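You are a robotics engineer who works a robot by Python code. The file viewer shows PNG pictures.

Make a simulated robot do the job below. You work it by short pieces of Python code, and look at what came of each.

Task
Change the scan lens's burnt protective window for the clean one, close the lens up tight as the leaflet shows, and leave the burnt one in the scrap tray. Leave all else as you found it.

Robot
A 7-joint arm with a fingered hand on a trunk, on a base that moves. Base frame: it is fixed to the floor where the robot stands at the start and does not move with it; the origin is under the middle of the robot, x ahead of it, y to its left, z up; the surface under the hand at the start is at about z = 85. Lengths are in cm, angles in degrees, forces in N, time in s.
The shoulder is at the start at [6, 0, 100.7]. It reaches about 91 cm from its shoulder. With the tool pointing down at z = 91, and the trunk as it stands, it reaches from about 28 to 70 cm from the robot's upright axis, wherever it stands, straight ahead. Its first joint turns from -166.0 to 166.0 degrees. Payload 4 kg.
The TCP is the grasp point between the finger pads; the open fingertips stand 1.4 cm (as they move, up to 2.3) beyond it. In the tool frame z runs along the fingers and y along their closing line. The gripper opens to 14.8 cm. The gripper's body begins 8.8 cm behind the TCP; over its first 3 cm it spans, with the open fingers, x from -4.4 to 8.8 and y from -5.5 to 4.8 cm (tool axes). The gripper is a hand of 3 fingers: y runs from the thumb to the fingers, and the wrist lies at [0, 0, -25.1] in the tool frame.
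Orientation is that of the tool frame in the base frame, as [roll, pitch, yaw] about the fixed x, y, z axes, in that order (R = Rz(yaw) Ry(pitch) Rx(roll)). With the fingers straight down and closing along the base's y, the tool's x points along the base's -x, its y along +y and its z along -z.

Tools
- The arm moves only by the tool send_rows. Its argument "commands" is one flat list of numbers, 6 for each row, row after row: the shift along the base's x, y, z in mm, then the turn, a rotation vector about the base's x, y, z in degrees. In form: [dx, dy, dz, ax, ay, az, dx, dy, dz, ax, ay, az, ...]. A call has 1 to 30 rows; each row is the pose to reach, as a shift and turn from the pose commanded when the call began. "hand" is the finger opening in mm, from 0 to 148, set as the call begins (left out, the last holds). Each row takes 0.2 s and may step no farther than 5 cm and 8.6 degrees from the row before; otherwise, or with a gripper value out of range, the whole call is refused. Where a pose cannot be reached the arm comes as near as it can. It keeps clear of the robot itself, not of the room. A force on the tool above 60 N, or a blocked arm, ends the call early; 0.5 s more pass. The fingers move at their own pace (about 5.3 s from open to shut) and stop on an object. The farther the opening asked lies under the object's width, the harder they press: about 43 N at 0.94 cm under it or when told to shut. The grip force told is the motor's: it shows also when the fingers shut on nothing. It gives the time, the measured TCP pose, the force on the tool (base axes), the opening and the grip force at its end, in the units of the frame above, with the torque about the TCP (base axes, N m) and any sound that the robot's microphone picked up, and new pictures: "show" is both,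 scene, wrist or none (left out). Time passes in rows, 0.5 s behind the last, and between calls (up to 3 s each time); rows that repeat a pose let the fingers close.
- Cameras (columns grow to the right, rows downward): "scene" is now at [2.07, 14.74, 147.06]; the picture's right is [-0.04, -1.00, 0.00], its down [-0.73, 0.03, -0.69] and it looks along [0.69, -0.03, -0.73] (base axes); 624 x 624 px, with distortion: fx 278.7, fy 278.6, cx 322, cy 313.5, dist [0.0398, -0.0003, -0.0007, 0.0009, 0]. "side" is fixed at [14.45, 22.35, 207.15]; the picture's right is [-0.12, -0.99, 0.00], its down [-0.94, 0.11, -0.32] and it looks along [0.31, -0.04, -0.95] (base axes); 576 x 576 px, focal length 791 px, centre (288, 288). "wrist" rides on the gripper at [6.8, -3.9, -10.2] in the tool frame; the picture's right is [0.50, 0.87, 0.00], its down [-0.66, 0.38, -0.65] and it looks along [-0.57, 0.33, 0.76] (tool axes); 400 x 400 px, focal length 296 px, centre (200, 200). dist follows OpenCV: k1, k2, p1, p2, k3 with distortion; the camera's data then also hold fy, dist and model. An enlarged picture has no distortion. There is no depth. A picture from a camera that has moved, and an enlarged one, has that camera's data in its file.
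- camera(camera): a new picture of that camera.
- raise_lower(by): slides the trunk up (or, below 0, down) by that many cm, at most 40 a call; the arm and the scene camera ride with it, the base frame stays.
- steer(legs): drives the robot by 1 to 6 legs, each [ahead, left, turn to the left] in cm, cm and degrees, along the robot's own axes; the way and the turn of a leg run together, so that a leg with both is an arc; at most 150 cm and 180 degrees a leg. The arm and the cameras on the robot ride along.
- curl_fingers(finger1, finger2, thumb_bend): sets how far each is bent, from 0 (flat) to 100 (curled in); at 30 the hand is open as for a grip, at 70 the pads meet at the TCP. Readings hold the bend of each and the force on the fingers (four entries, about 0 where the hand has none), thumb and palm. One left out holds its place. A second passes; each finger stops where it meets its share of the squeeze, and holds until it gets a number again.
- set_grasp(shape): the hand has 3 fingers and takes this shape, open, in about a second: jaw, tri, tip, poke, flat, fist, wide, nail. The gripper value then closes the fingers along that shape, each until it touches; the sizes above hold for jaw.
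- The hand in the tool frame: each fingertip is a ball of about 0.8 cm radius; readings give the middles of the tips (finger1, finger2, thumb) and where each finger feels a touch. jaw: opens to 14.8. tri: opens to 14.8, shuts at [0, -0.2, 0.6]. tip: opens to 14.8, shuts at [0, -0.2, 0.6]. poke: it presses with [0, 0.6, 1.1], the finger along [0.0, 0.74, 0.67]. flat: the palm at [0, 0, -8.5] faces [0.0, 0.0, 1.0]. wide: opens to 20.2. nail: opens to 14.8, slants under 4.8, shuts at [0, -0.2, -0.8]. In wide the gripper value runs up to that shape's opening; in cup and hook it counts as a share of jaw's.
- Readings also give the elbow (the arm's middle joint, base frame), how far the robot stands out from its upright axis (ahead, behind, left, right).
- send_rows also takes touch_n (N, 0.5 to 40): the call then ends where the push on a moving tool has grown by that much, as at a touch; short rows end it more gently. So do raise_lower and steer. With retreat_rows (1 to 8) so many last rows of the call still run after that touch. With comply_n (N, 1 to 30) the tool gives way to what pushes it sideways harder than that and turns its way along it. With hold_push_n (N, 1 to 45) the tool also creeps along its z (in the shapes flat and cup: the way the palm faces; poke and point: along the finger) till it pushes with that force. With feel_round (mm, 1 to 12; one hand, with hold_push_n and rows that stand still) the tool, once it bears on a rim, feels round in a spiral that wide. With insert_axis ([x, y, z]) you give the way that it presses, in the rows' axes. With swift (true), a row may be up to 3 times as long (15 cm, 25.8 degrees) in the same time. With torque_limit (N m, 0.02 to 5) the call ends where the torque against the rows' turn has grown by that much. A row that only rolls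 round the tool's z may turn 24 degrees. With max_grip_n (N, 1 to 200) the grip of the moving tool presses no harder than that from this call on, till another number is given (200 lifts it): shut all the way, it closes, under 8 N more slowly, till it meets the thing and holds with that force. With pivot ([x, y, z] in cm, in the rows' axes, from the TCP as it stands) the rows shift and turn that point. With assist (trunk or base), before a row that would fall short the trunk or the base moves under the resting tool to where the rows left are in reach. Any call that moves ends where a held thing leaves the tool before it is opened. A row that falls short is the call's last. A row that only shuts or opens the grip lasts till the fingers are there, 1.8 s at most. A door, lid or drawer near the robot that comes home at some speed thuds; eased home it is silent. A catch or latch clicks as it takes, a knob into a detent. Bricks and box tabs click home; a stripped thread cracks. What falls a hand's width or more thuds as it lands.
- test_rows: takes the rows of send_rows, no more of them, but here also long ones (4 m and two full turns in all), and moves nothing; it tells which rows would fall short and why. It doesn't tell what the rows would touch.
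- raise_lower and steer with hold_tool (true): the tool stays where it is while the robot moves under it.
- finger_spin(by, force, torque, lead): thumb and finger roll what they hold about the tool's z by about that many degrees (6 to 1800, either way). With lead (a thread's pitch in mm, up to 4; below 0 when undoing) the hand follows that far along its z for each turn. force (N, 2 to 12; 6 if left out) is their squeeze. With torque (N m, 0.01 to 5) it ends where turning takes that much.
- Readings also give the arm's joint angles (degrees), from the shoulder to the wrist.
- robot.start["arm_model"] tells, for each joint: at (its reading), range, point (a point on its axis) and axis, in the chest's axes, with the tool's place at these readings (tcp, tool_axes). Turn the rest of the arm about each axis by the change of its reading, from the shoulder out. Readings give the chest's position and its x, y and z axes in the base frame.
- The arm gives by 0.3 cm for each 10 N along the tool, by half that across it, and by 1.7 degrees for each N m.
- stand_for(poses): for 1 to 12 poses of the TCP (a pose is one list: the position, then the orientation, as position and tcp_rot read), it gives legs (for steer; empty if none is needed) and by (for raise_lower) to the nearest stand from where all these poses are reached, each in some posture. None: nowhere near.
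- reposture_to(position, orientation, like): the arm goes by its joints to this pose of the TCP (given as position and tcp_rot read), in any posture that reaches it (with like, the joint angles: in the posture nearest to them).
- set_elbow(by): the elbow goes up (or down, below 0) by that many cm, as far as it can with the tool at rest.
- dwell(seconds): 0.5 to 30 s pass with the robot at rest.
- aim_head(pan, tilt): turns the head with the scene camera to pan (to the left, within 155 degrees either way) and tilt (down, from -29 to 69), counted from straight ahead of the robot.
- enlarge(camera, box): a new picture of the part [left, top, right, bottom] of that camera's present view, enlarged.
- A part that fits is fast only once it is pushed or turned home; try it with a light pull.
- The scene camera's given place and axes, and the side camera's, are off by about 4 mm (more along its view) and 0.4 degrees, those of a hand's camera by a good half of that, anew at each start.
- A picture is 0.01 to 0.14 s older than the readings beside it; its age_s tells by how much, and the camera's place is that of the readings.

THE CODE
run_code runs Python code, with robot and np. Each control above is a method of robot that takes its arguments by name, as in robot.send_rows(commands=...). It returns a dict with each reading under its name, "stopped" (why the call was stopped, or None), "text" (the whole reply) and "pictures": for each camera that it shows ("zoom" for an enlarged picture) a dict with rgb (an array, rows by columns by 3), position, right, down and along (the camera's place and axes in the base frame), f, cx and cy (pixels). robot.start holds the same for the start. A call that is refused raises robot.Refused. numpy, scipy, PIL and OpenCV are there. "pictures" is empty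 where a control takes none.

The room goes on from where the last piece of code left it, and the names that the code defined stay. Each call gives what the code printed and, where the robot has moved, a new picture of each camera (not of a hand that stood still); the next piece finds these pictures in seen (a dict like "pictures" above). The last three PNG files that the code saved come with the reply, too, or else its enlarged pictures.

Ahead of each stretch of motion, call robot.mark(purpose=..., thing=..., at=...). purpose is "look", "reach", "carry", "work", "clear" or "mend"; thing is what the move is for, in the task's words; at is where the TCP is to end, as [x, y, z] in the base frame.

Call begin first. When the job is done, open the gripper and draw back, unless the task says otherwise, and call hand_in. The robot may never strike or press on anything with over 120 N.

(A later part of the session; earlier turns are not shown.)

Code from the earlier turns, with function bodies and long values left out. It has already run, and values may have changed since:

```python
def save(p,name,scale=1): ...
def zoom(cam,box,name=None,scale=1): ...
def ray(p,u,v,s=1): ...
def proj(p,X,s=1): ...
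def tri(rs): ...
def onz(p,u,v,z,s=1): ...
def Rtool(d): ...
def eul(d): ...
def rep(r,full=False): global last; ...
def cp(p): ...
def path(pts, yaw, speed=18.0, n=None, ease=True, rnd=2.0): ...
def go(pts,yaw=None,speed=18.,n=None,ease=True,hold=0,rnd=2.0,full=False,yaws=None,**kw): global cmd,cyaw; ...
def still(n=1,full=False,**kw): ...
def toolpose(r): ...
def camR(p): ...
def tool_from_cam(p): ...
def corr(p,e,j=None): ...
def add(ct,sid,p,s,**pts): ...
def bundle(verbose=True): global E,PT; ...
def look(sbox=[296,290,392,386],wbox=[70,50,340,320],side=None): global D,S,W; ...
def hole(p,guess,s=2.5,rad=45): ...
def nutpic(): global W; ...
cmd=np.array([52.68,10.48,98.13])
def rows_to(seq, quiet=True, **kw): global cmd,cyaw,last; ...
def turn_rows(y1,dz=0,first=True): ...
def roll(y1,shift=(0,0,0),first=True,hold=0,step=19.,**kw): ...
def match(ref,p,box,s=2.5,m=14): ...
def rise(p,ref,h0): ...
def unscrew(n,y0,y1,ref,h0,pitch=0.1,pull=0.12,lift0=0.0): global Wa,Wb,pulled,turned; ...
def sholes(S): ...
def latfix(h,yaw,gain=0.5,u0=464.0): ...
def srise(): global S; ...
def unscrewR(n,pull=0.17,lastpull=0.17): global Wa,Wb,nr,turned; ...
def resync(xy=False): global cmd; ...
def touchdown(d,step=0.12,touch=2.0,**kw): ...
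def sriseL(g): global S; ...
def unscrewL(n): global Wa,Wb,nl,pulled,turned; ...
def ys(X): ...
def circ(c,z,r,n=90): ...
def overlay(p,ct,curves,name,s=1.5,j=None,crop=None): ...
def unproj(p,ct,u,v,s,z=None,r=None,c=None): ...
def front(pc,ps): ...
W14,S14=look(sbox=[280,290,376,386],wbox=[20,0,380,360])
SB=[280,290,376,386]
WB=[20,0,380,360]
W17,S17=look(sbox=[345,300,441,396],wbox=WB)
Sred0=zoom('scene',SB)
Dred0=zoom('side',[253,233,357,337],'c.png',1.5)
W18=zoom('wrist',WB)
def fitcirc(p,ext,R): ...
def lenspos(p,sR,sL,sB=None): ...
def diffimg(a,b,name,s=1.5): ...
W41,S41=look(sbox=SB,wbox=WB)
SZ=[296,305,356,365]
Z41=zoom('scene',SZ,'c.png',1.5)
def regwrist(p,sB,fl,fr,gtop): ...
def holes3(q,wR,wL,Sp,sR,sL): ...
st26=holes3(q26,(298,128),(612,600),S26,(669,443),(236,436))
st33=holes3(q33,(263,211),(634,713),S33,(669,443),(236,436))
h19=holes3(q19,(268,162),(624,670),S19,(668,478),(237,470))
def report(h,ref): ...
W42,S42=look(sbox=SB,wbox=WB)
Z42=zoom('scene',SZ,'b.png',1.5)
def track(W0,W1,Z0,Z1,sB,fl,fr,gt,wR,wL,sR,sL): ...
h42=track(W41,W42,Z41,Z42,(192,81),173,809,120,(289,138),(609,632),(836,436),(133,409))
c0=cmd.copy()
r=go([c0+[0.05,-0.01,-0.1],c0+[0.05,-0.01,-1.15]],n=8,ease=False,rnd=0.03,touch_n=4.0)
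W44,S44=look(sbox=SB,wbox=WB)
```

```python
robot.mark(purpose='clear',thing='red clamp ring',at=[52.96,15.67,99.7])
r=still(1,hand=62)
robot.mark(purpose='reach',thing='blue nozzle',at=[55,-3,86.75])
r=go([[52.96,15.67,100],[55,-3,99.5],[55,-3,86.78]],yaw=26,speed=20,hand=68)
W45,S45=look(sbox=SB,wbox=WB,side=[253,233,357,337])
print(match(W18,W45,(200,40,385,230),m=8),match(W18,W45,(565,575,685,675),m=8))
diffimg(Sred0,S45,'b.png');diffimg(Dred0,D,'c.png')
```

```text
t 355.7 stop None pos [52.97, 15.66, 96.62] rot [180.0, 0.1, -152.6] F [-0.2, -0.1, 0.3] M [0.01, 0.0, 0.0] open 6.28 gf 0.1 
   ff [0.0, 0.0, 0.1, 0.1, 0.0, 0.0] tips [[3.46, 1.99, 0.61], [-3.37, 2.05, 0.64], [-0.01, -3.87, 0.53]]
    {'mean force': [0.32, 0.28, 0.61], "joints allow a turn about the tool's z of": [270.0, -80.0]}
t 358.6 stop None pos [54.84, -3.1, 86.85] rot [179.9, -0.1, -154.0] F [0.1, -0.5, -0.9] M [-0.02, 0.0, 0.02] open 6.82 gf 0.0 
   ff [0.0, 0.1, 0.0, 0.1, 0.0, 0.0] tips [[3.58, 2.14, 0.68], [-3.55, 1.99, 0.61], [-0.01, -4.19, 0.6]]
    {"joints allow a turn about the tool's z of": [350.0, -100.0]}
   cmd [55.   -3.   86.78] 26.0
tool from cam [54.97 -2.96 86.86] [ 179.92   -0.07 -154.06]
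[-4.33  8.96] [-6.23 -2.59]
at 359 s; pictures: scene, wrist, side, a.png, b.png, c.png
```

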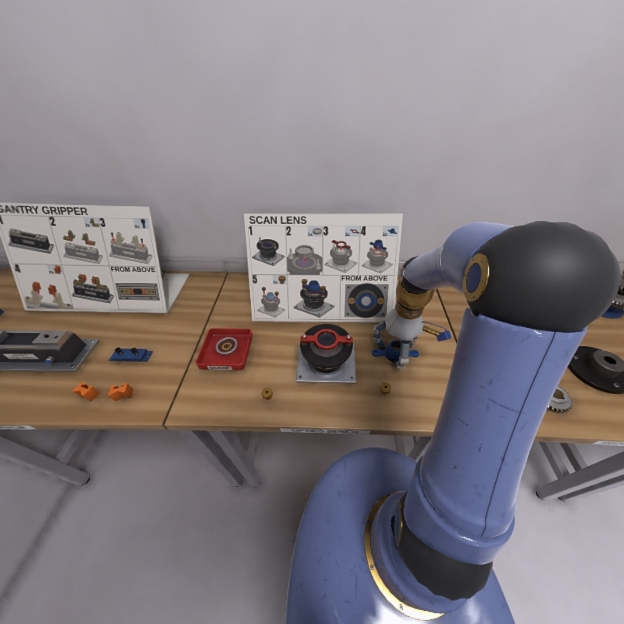

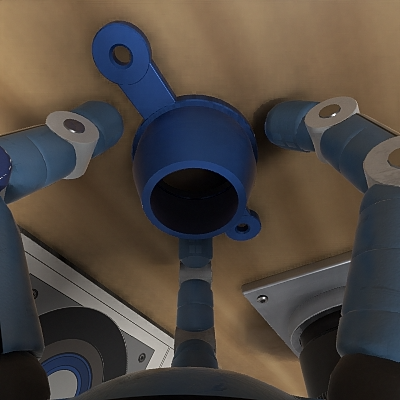

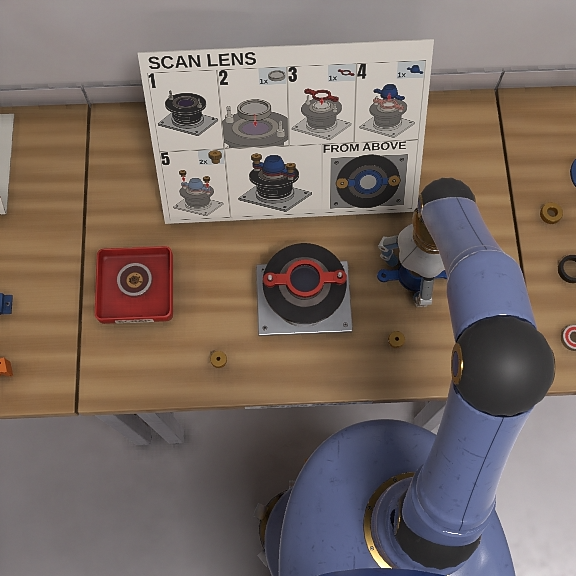

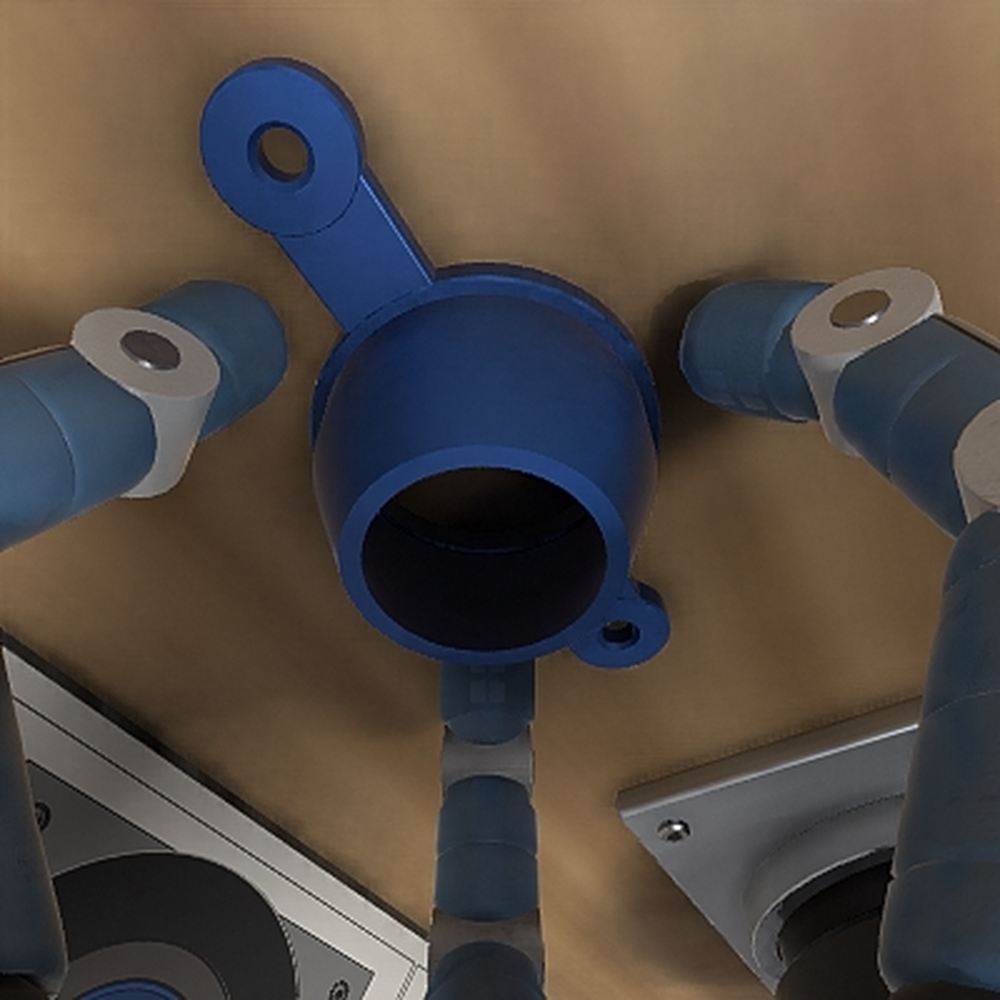

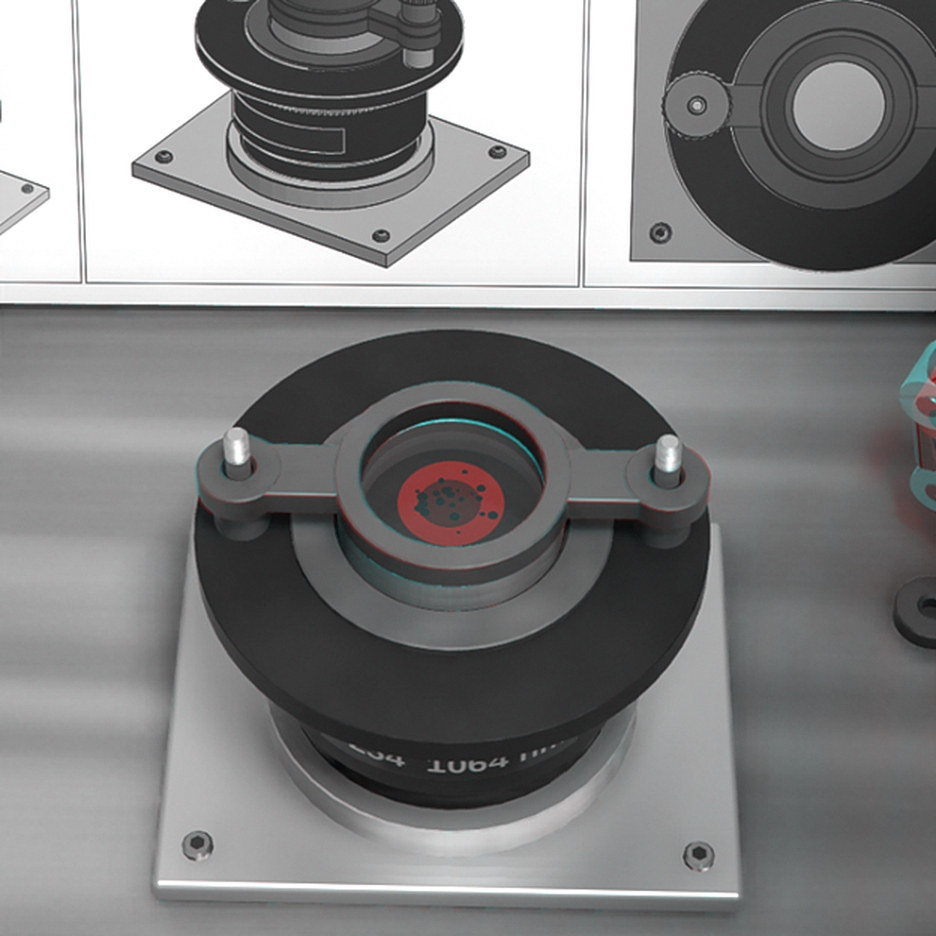

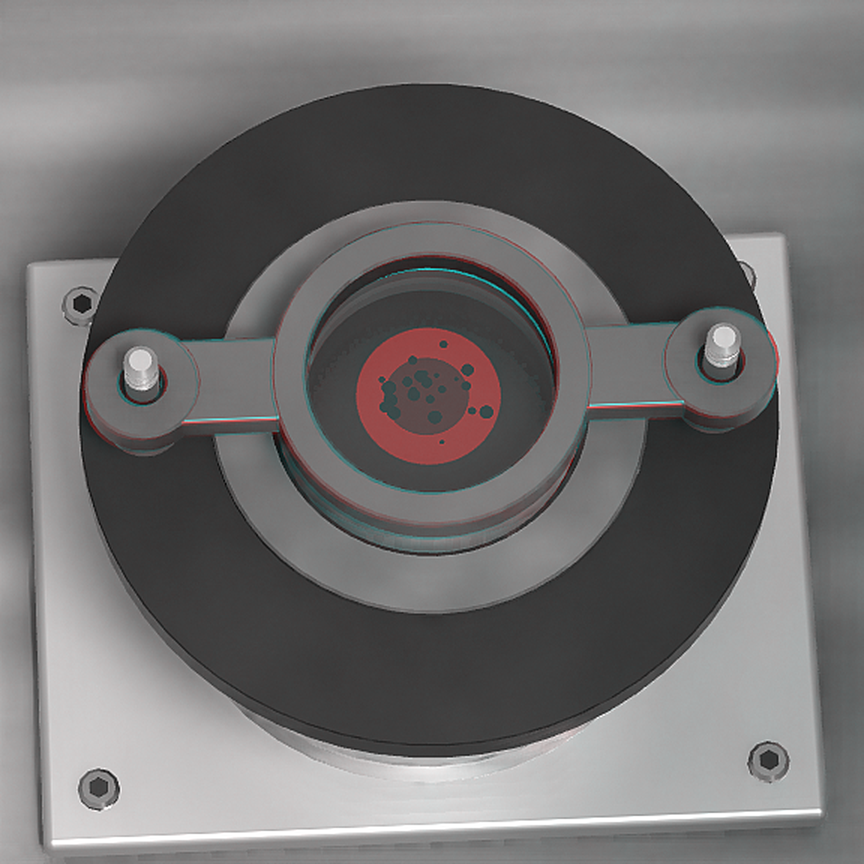

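```python
r=go(cmd+[0.09,0.03,-0.11],n=1,hold=6,hand=0,max_grip_n=10)
W46=zoom('wrist',WB,'c.png',2.5)
robot.mark(purpose='carry',thing='blue nozzle (onto the studs)',at=[52.95,15.6,96.9])
if min(r['finger forces'][i] for i in (0,1,4))>3:
    r=go(cmd+[0,0,2.0],n=4)
W47,S47=look(sbox=[345,300,441,396],wbox=WB)
for w in (W46,W47): print(match(W17,w,(200,40,385,230),m=8),match(W17,w,(565,575,685,675),m=8))
```

```text
t 360.1 stop None pos [55.06, -2.98, 86.82] rot [179.9, -0.1, -154.0] F [0.3, -0.1, 0.2] M [0.02, 0.0, 0.04] open 4.92 gf 10.0 
   ff [8.8, 8.1, 0.1, 0.1, 8.9, 0.0] tips [[2.82, 1.67, 0.64], [-2.68, 1.63, 0.54], [-0.05, -3.05, 0.51]]
    {'mean force': [0.24, 0.2, 0.23], 'touch': [[2.37, 1.35, 0.62], [-2.31, 1.28, 0.66], [0.03, -2.61, 0.55]], "joints allow a turn about the tool's z of": [350.0, -100.0]}
   cmd [55.09 -2.97 86.67] 26.0
t 361.3 stop None pos [55.03, -2.99, 88.61] rot [179.9, -0.1, -154.0] F [-0.1, 0.1, 0.1] M [-0.01, -0.02, 0.01] open 4.89 gf 9.7 
   ff [8.7, 8.5, 0.1, 0.1, 8.9, 0.1] tips [[2.82, 1.67, 0.64], [-2.68, 1.63, 0.54], [0.04, -3.08, 0.56]]
    {'touch': [[2.49, 1.43, 0.64], [-2.29, 1.25, 0.58], [0.02, -2.54, 0.59]], "joints allow a turn about the tool's z of": [350.0, -100.0]}
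   cmd [55.09 -2.97 88.67] 26.0
tool from cam [54.93 -2.75 88.62] [ 179.88   -0.14 -154.12]
[-0.01  7.65] [0.1 0.4]
[2.08 8.14] [-0.17  1.02]
at 361 s; pictures: scene, wrist, side, c.png, a.png, b.png
```

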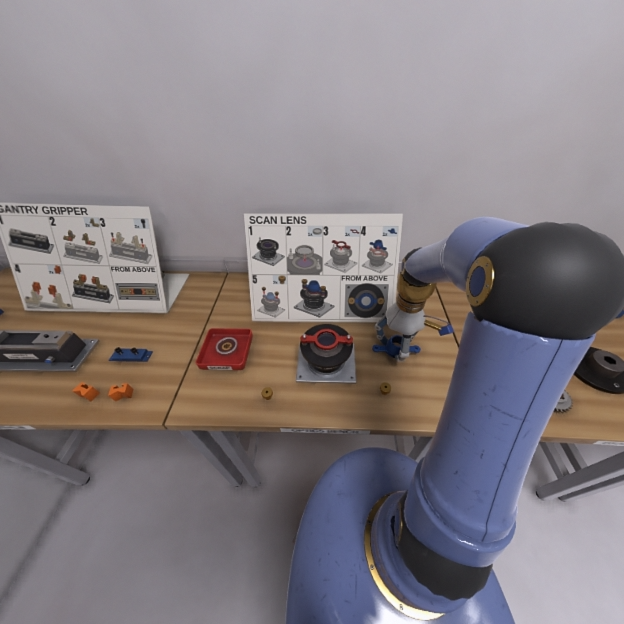

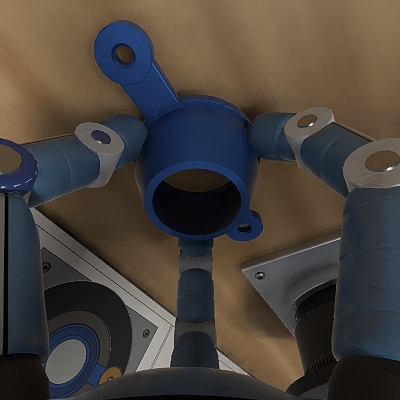

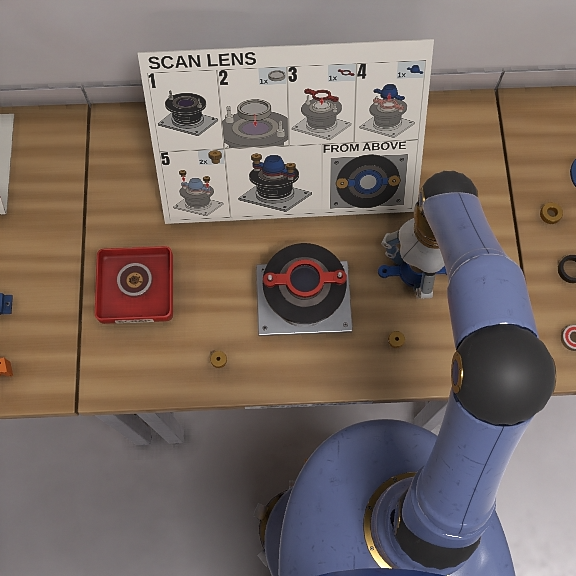

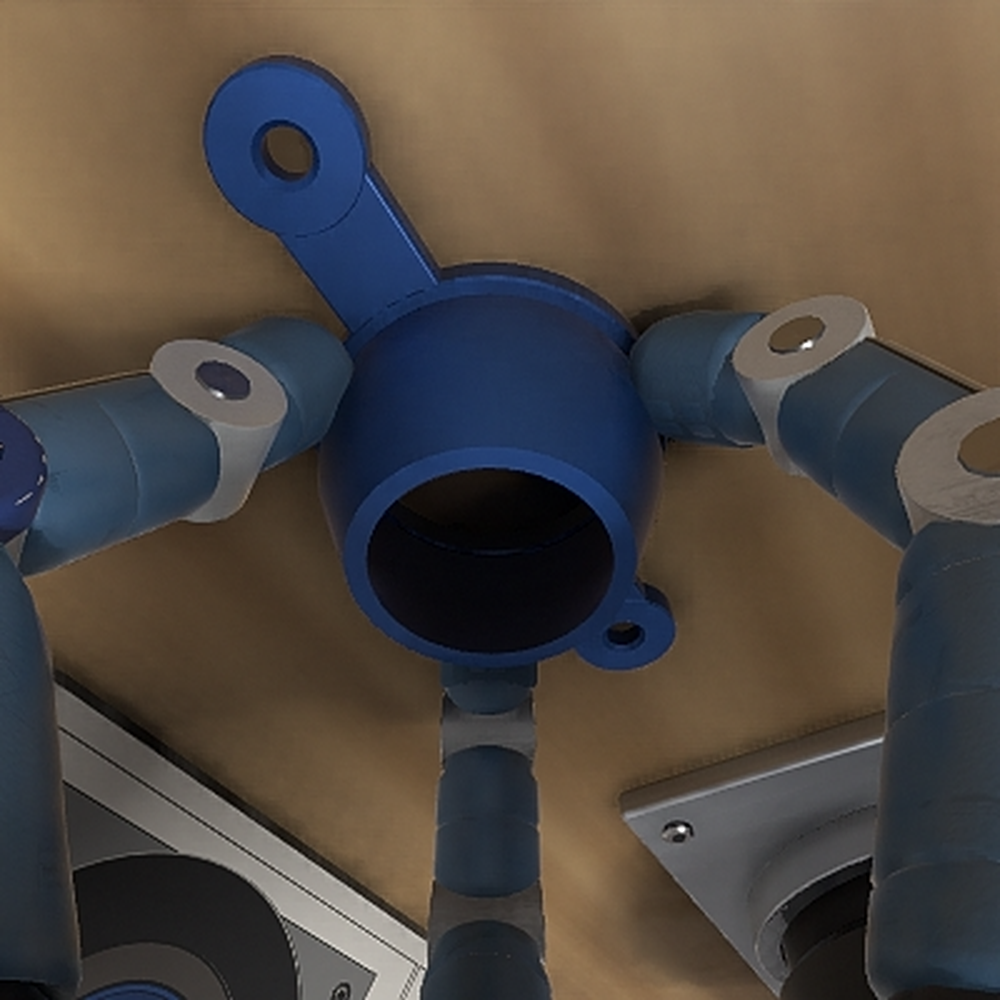

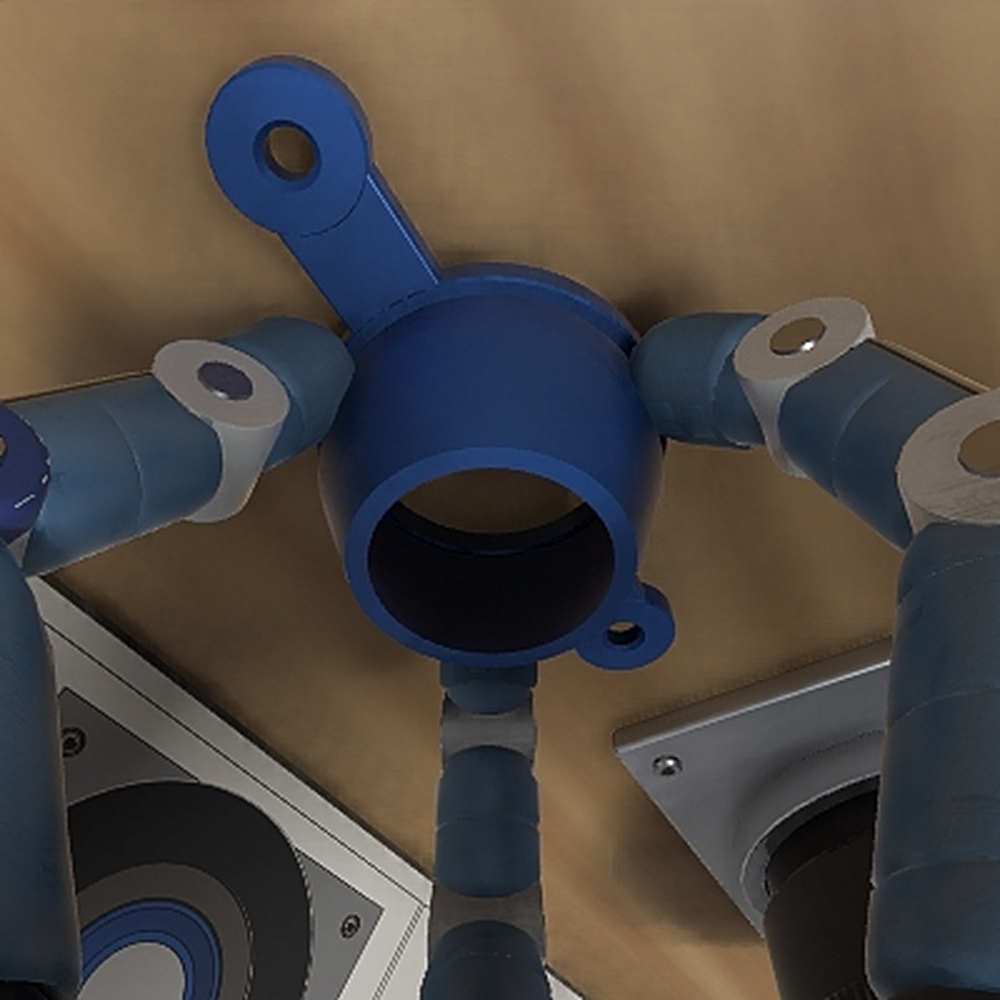

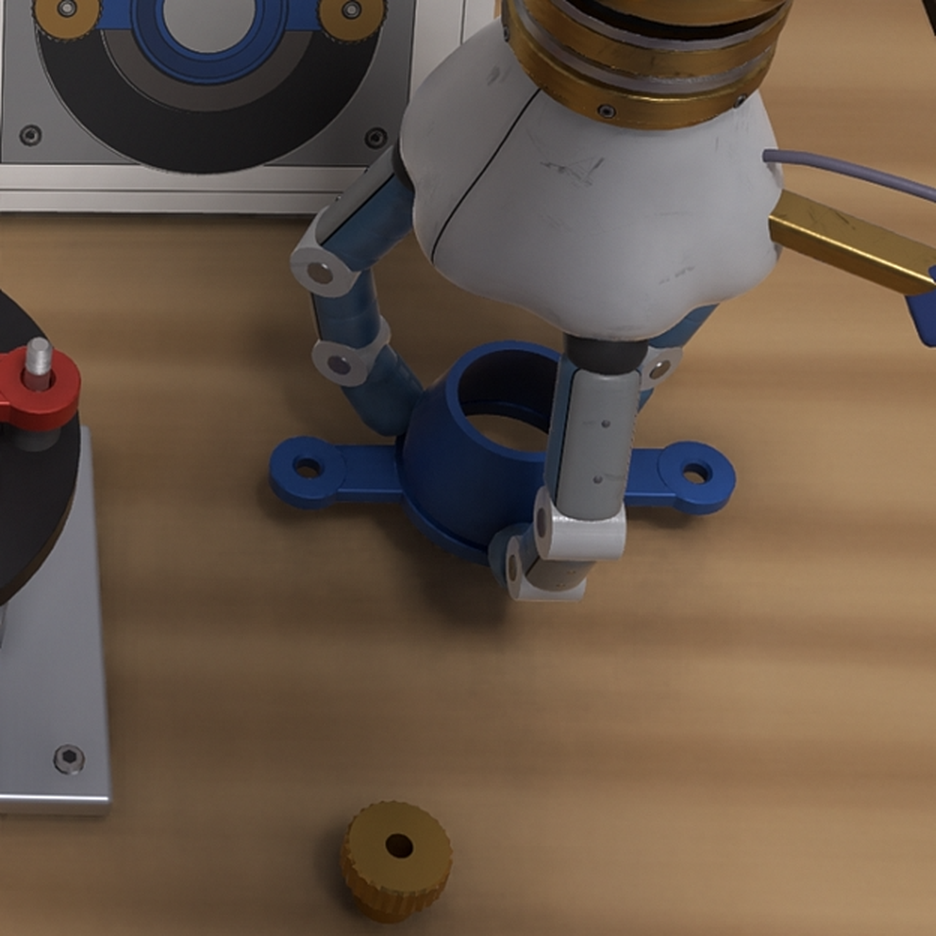

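```python
r=go([[55.05,-3,100.3],[52.97,15.54,100.3],[52.97,15.54,98.65]],speed=18)
W48,S48=look(sbox=SB,wbox=WB);Z48=zoom('scene',SZ,'b.png',1.5)
```

```text
t 364.1 stop None pos [52.94, 15.58, 98.78] rot [-180.0, -0.1, -154.0] F [-0.3, -0.2, -0.4] M [0.02, 0.0, -0.02] open 4.89 gf 9.6 
   ff [8.7, 8.0, 0.0, 0.1, 9.1, 0.0] tips [[2.82, 1.67, 0.64], [-2.68, 1.63, 0.54], [0.04, -3.08, 0.56]]
    {'touch': [[2.47, 1.44, 0.61], [-2.33, 1.28, 0.63], [-0.02, -2.54, 0.7]], "joints allow a turn about the tool's z of": [270.0, -80.0]}
   cmd [52.97 15.54 98.65] 26.0
tool from cam [52.75 15.71 98.59] [-180.     -0.15 -153.96]
at 364 s; pictures: scene, wrist, side, a.png, b.png
```

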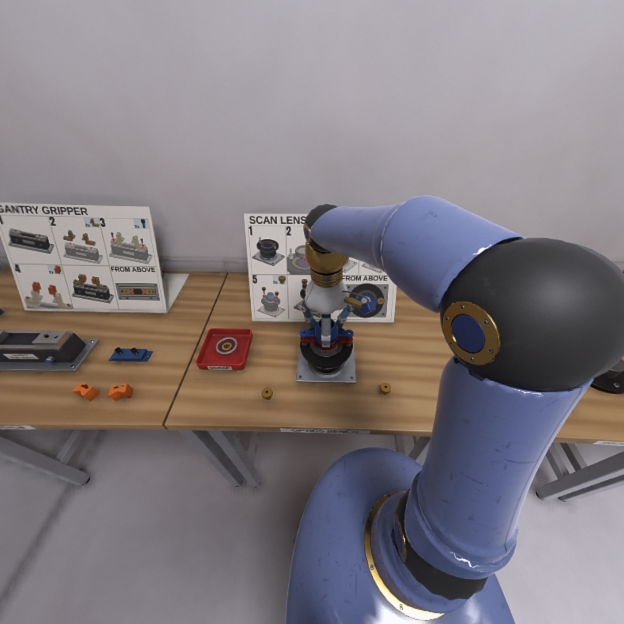

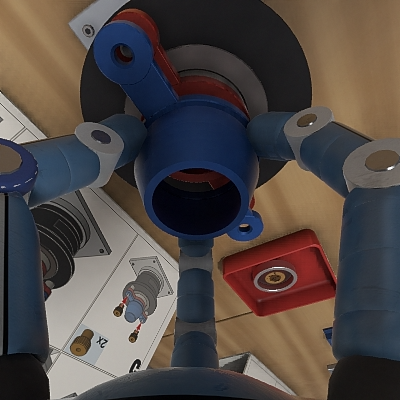

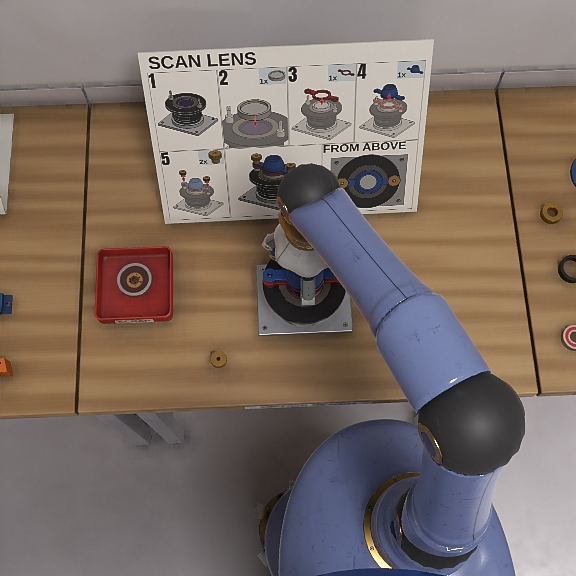

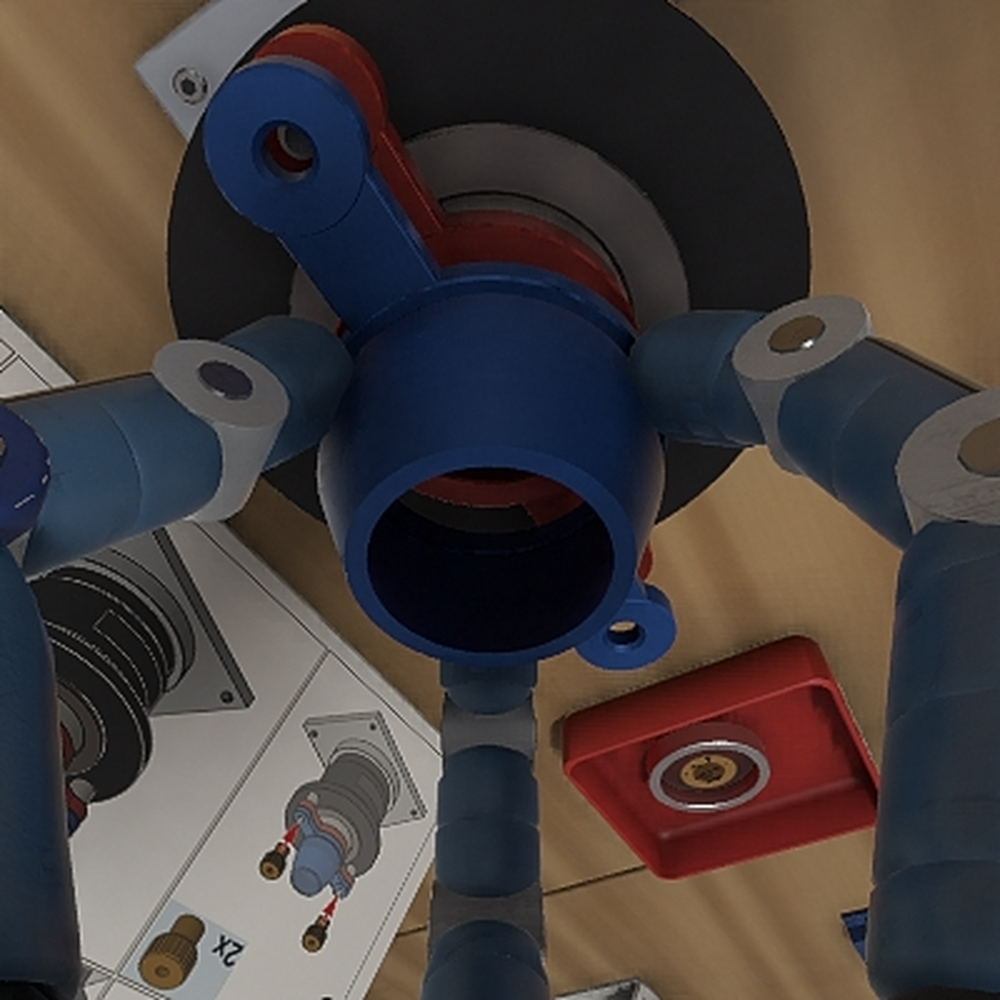

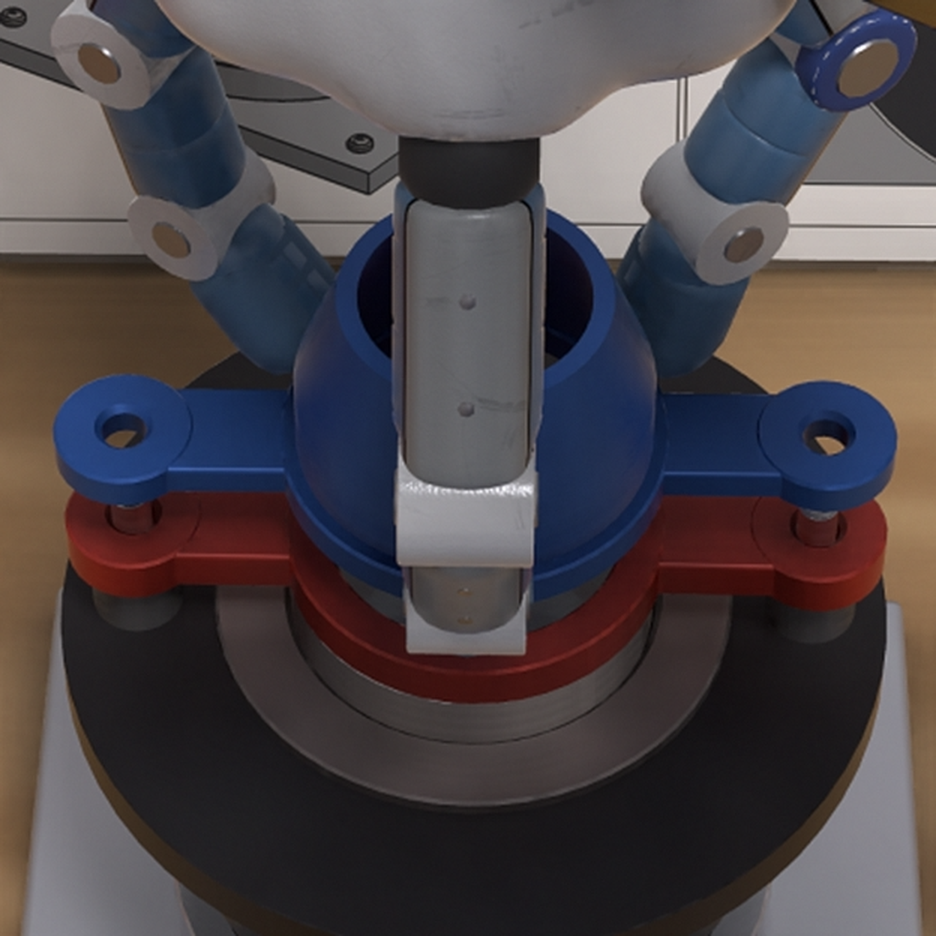

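```python
q48=regwrist(W48,(188,87),167,811,124);h48=holes3(q48,(285,151),(624,634),Z48,(829,434),(123,428))
q14=regwrist(W14,(164,93),133,845,143);h14=holes3(q14,(282,144),(621,637),S14,(669,459),(236,451))
for ref in (st26,st33,h14): report(h48,ref)
Dn=zoom('side',[253,233,357,337],'c.png',1.5)
```

```text
reg [ 0.18 -0.14  0.06] [ 0.56  0.02 -0.42 -0.01 -0.01]
  R [52.59 10.47 97.29] [-0. -0. -0.] L [53.3  20.9  97.18] [-0.01 -0.01 -0.01] span 10.460028924800838
  reg [-0.01 -0.08 -0.01] [-0.01  1.01 -0.05  0.05 -0.67]
  R [52.6  10.49 95.71] [-0.01 -0.01 -0.  ] L [53.44 20.91 95.56] [-0.03 -0.01 -0.03] span 10.455283486801573
offset [-0.09 -0.03  0.97] yaw 0.52 R [-0.05 -0.07  0.99] L [-0.14  0.01  0.94]
offset [-0.07 -0.02  0.98] yaw 0.36 R [-0.04 -0.06  1.01] L [-0.1   0.02  0.95]
offset [-0.08 -0.02  1.6 ] yaw 0.71 R [-0.02 -0.02  1.59] L [-0.15 -0.01  1.62]
at 364 s; pictures: c.png
```

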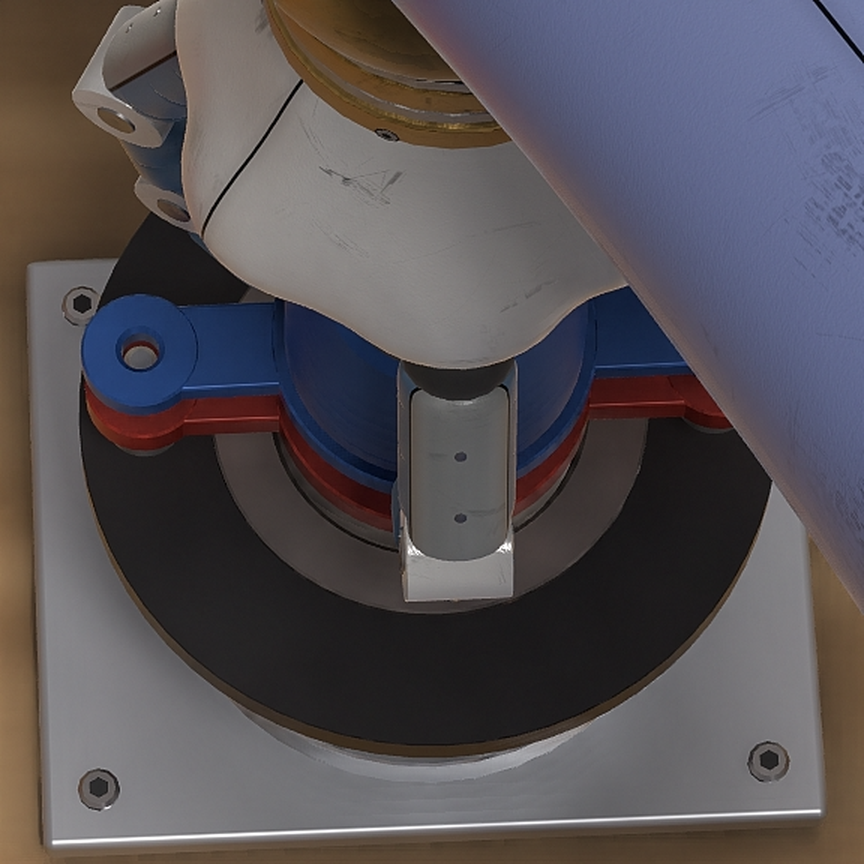

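```python
c0=cmd.copy()
r=go([c0+[0.085,0.02,-0.08],c0+[0.085,0.02,-2.1]],yaw=25.5,yaws=lambda X:np.full(len(X),25.5),n=14,ease=False,rnd=0.03,touch_n=4.0)
if r['stopped']: resync()
W49,S49=look(sbox=SB,wbox=WB);diffimg(S14,S49,'c.png')
```

```text
t 365.9 stop stopped in row 6: the force on the tool changed by as much as was asked; the commanded pose now lies on the row's line, as far along as the tool got pos [53.23, 15.64, 98.15] rot [180.0, -0.1, -154.6] F [-1.9, -0.5, -1.5] M [0.02, 0.06, -0.05] open 4.88 gf 9.8 
   ff [10.4, 7.6, 0.1, 0.0, 8.8, 0.1] tips [[2.92, 1.63, 0.59], [-2.68, 1.63, 0.54], [0.04, -3.08, 0.56]]
    {'touch': [[2.51, 1.39, 0.58], [-2.19, 1.27, 0.58], [-0.03, -2.61, 0.57]], "joints allow a turn about the tool's z of": [270.0, -80.0], 'stopped in row 6': "the force on the tool changed by as much as was asked; the commanded pose now lies on the row's line, as far along as the tool got"}
   cmd [53.05 15.56 96.55] 25.5
!!! STOPPED: cmd must be resynced: stopped in row 6: the force on the tool changed by as much as was asked; the commanded pose now lies on the row's line, as far along as the tool got
resync [53.19 15.65 98.12] -> [53.05 15.56 98.12]
tool from cam [53.16 15.75 98.08] [ 179.81   -0.25 -154.65]
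at 366 s; pictures: scene, wrist, side, a.png, b.png, c.png
```

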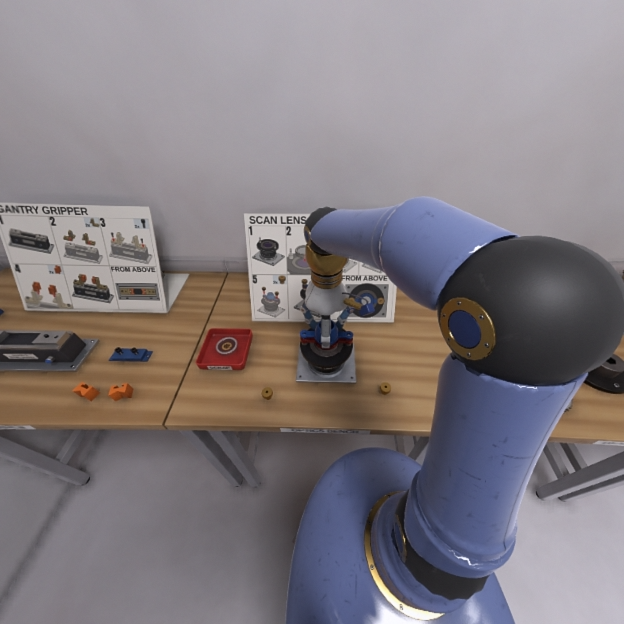

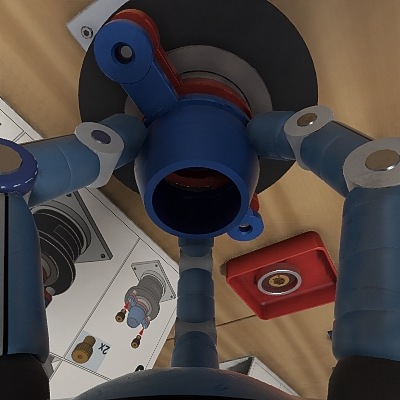

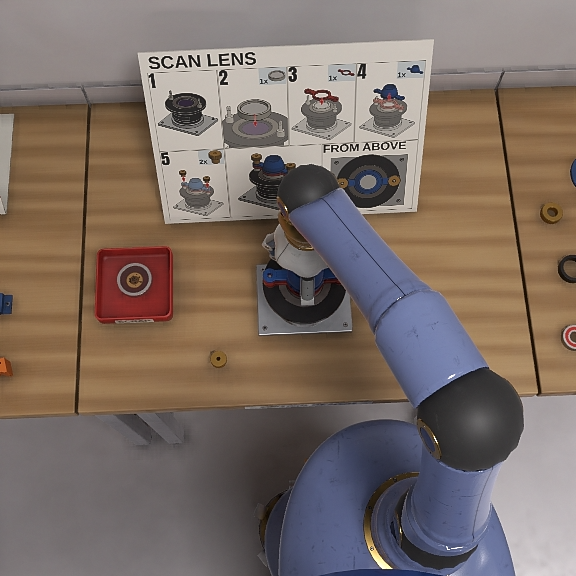

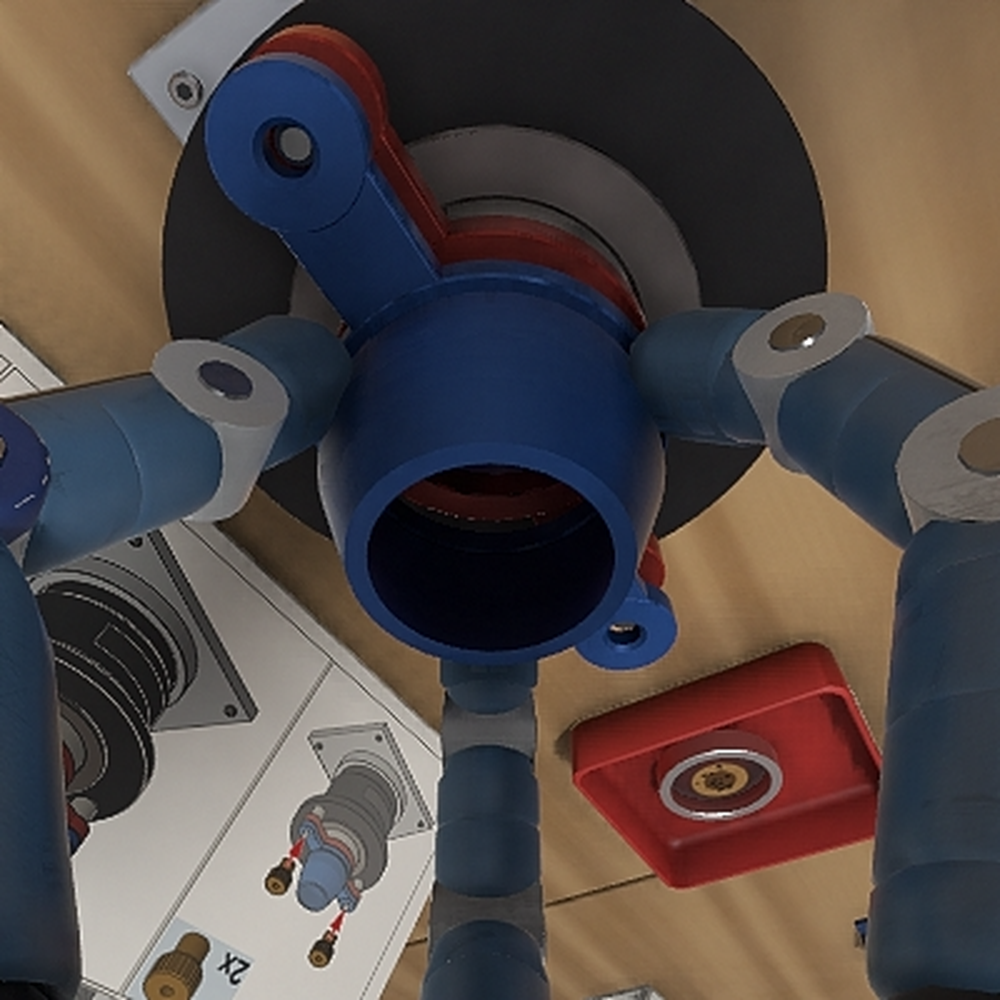

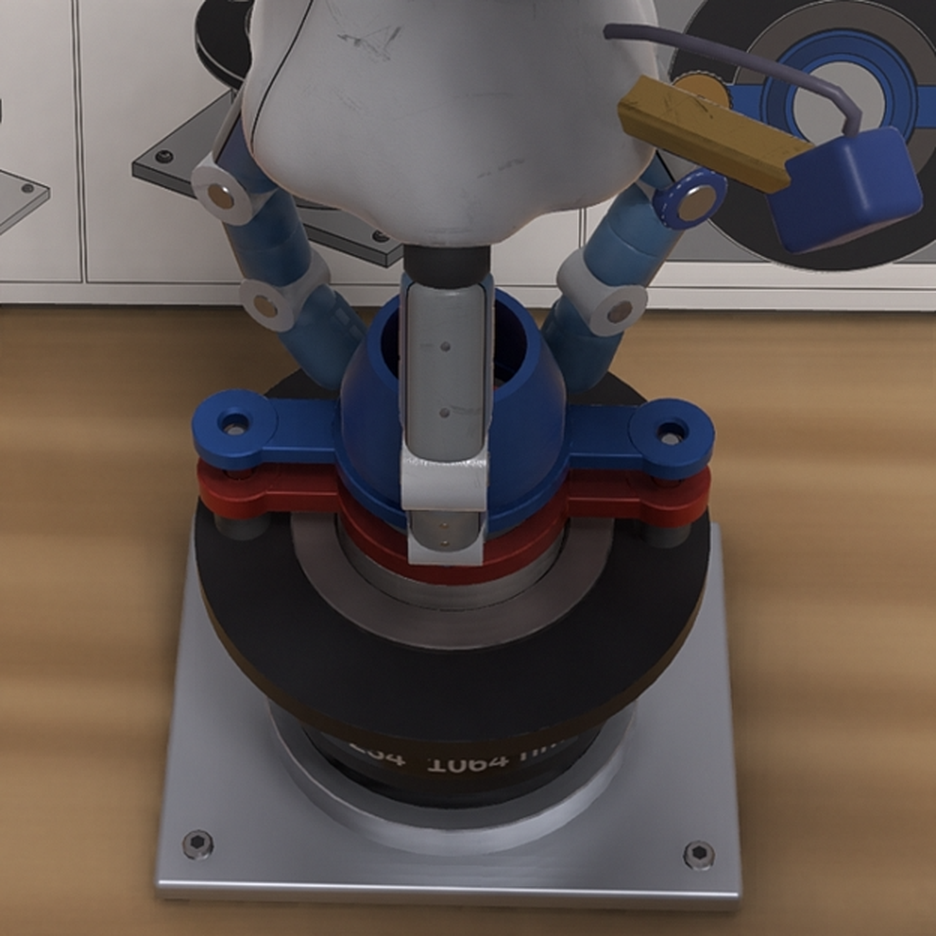

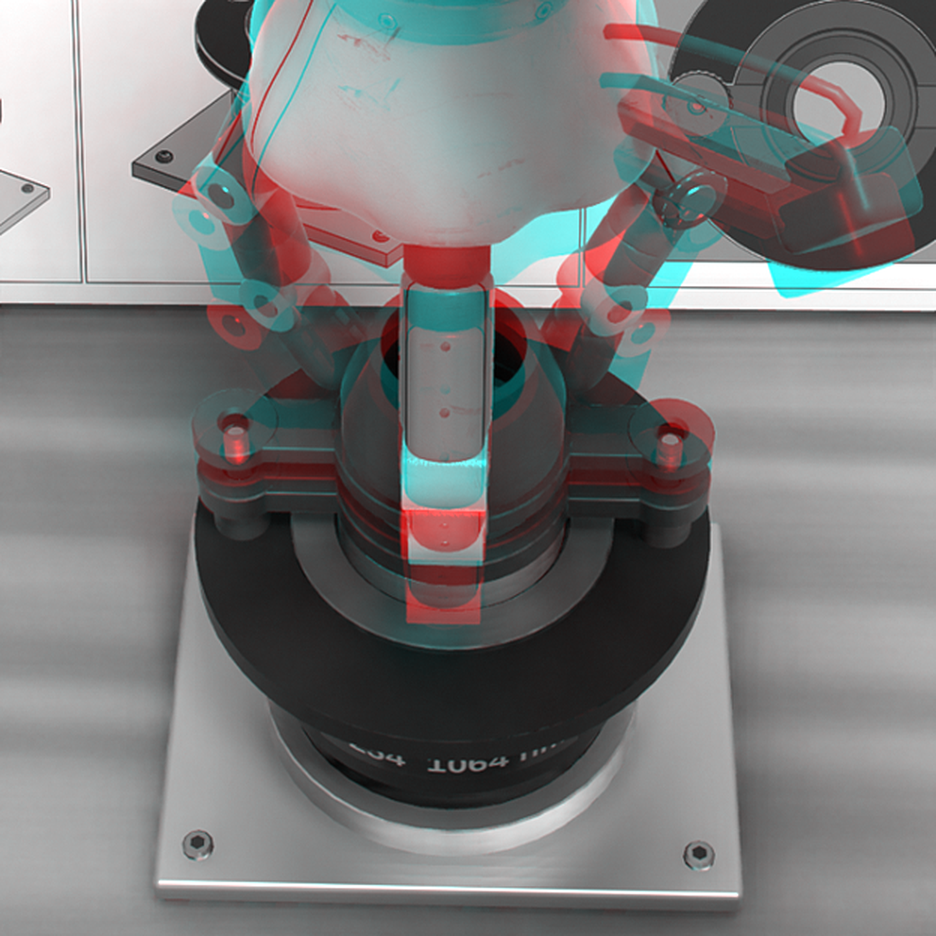

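```python
c0=cmd.copy()
r=go([c0+[-0.1,-0.01,-0.08],c0+[-0.1,-0.01,-1.55]],n=10,ease=False,rnd=0.03,touch_n=5.0)
if r['stopped']: resync()
W50,S50=look(sbox=SB,wbox=WB);diffimg(S14,S50,'c.png')
```

```text
t 368.3 stop stopped in row 10: the force on the tool changed by as much as was asked; the commanded pose now lies on the row's line, as far along as the tool got pos [52.95, 15.66, 97.1] rot [-179.9, 0.0, -154.6] F [-0.7, -0.6, 2.0] M [-0.03, 0.03, 0.0] open 4.89 gf 10.0 
   ff [10.4, 8.6, 0.0, 0.1, 10.7, 0.0] tips [[2.91, 1.58, 0.56], [-2.73, 1.47, 0.45], [0.04, -3.08, 0.56]]
    {'touch': [[2.4, 1.27, 0.64], [-2.18, 1.3, 0.58], [0.0, -2.65, 0.61]], "joints allow a turn about the tool's z of": [270.0, -80.0], 'stopped in row 10': "the force on the tool changed by as much as was asked; the commanded pose now lies on the row's line, as far along as the tool got"}
   cmd [52.95 15.55 96.57] 25.5
!!! STOPPED: cmd must be resynced: stopped in row 10: the force on the tool changed by as much as was asked; the commanded pose now lies on the row's line, as far along as the tool got
resync [52.93 15.65 97.08] -> [52.95 15.55 97.08]
tool from cam [52.91 15.74 97.05] [-179.93   -0.19 -154.61]
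at 368 s; pictures: scene, wrist, side, a.png, b.png, c.png
```

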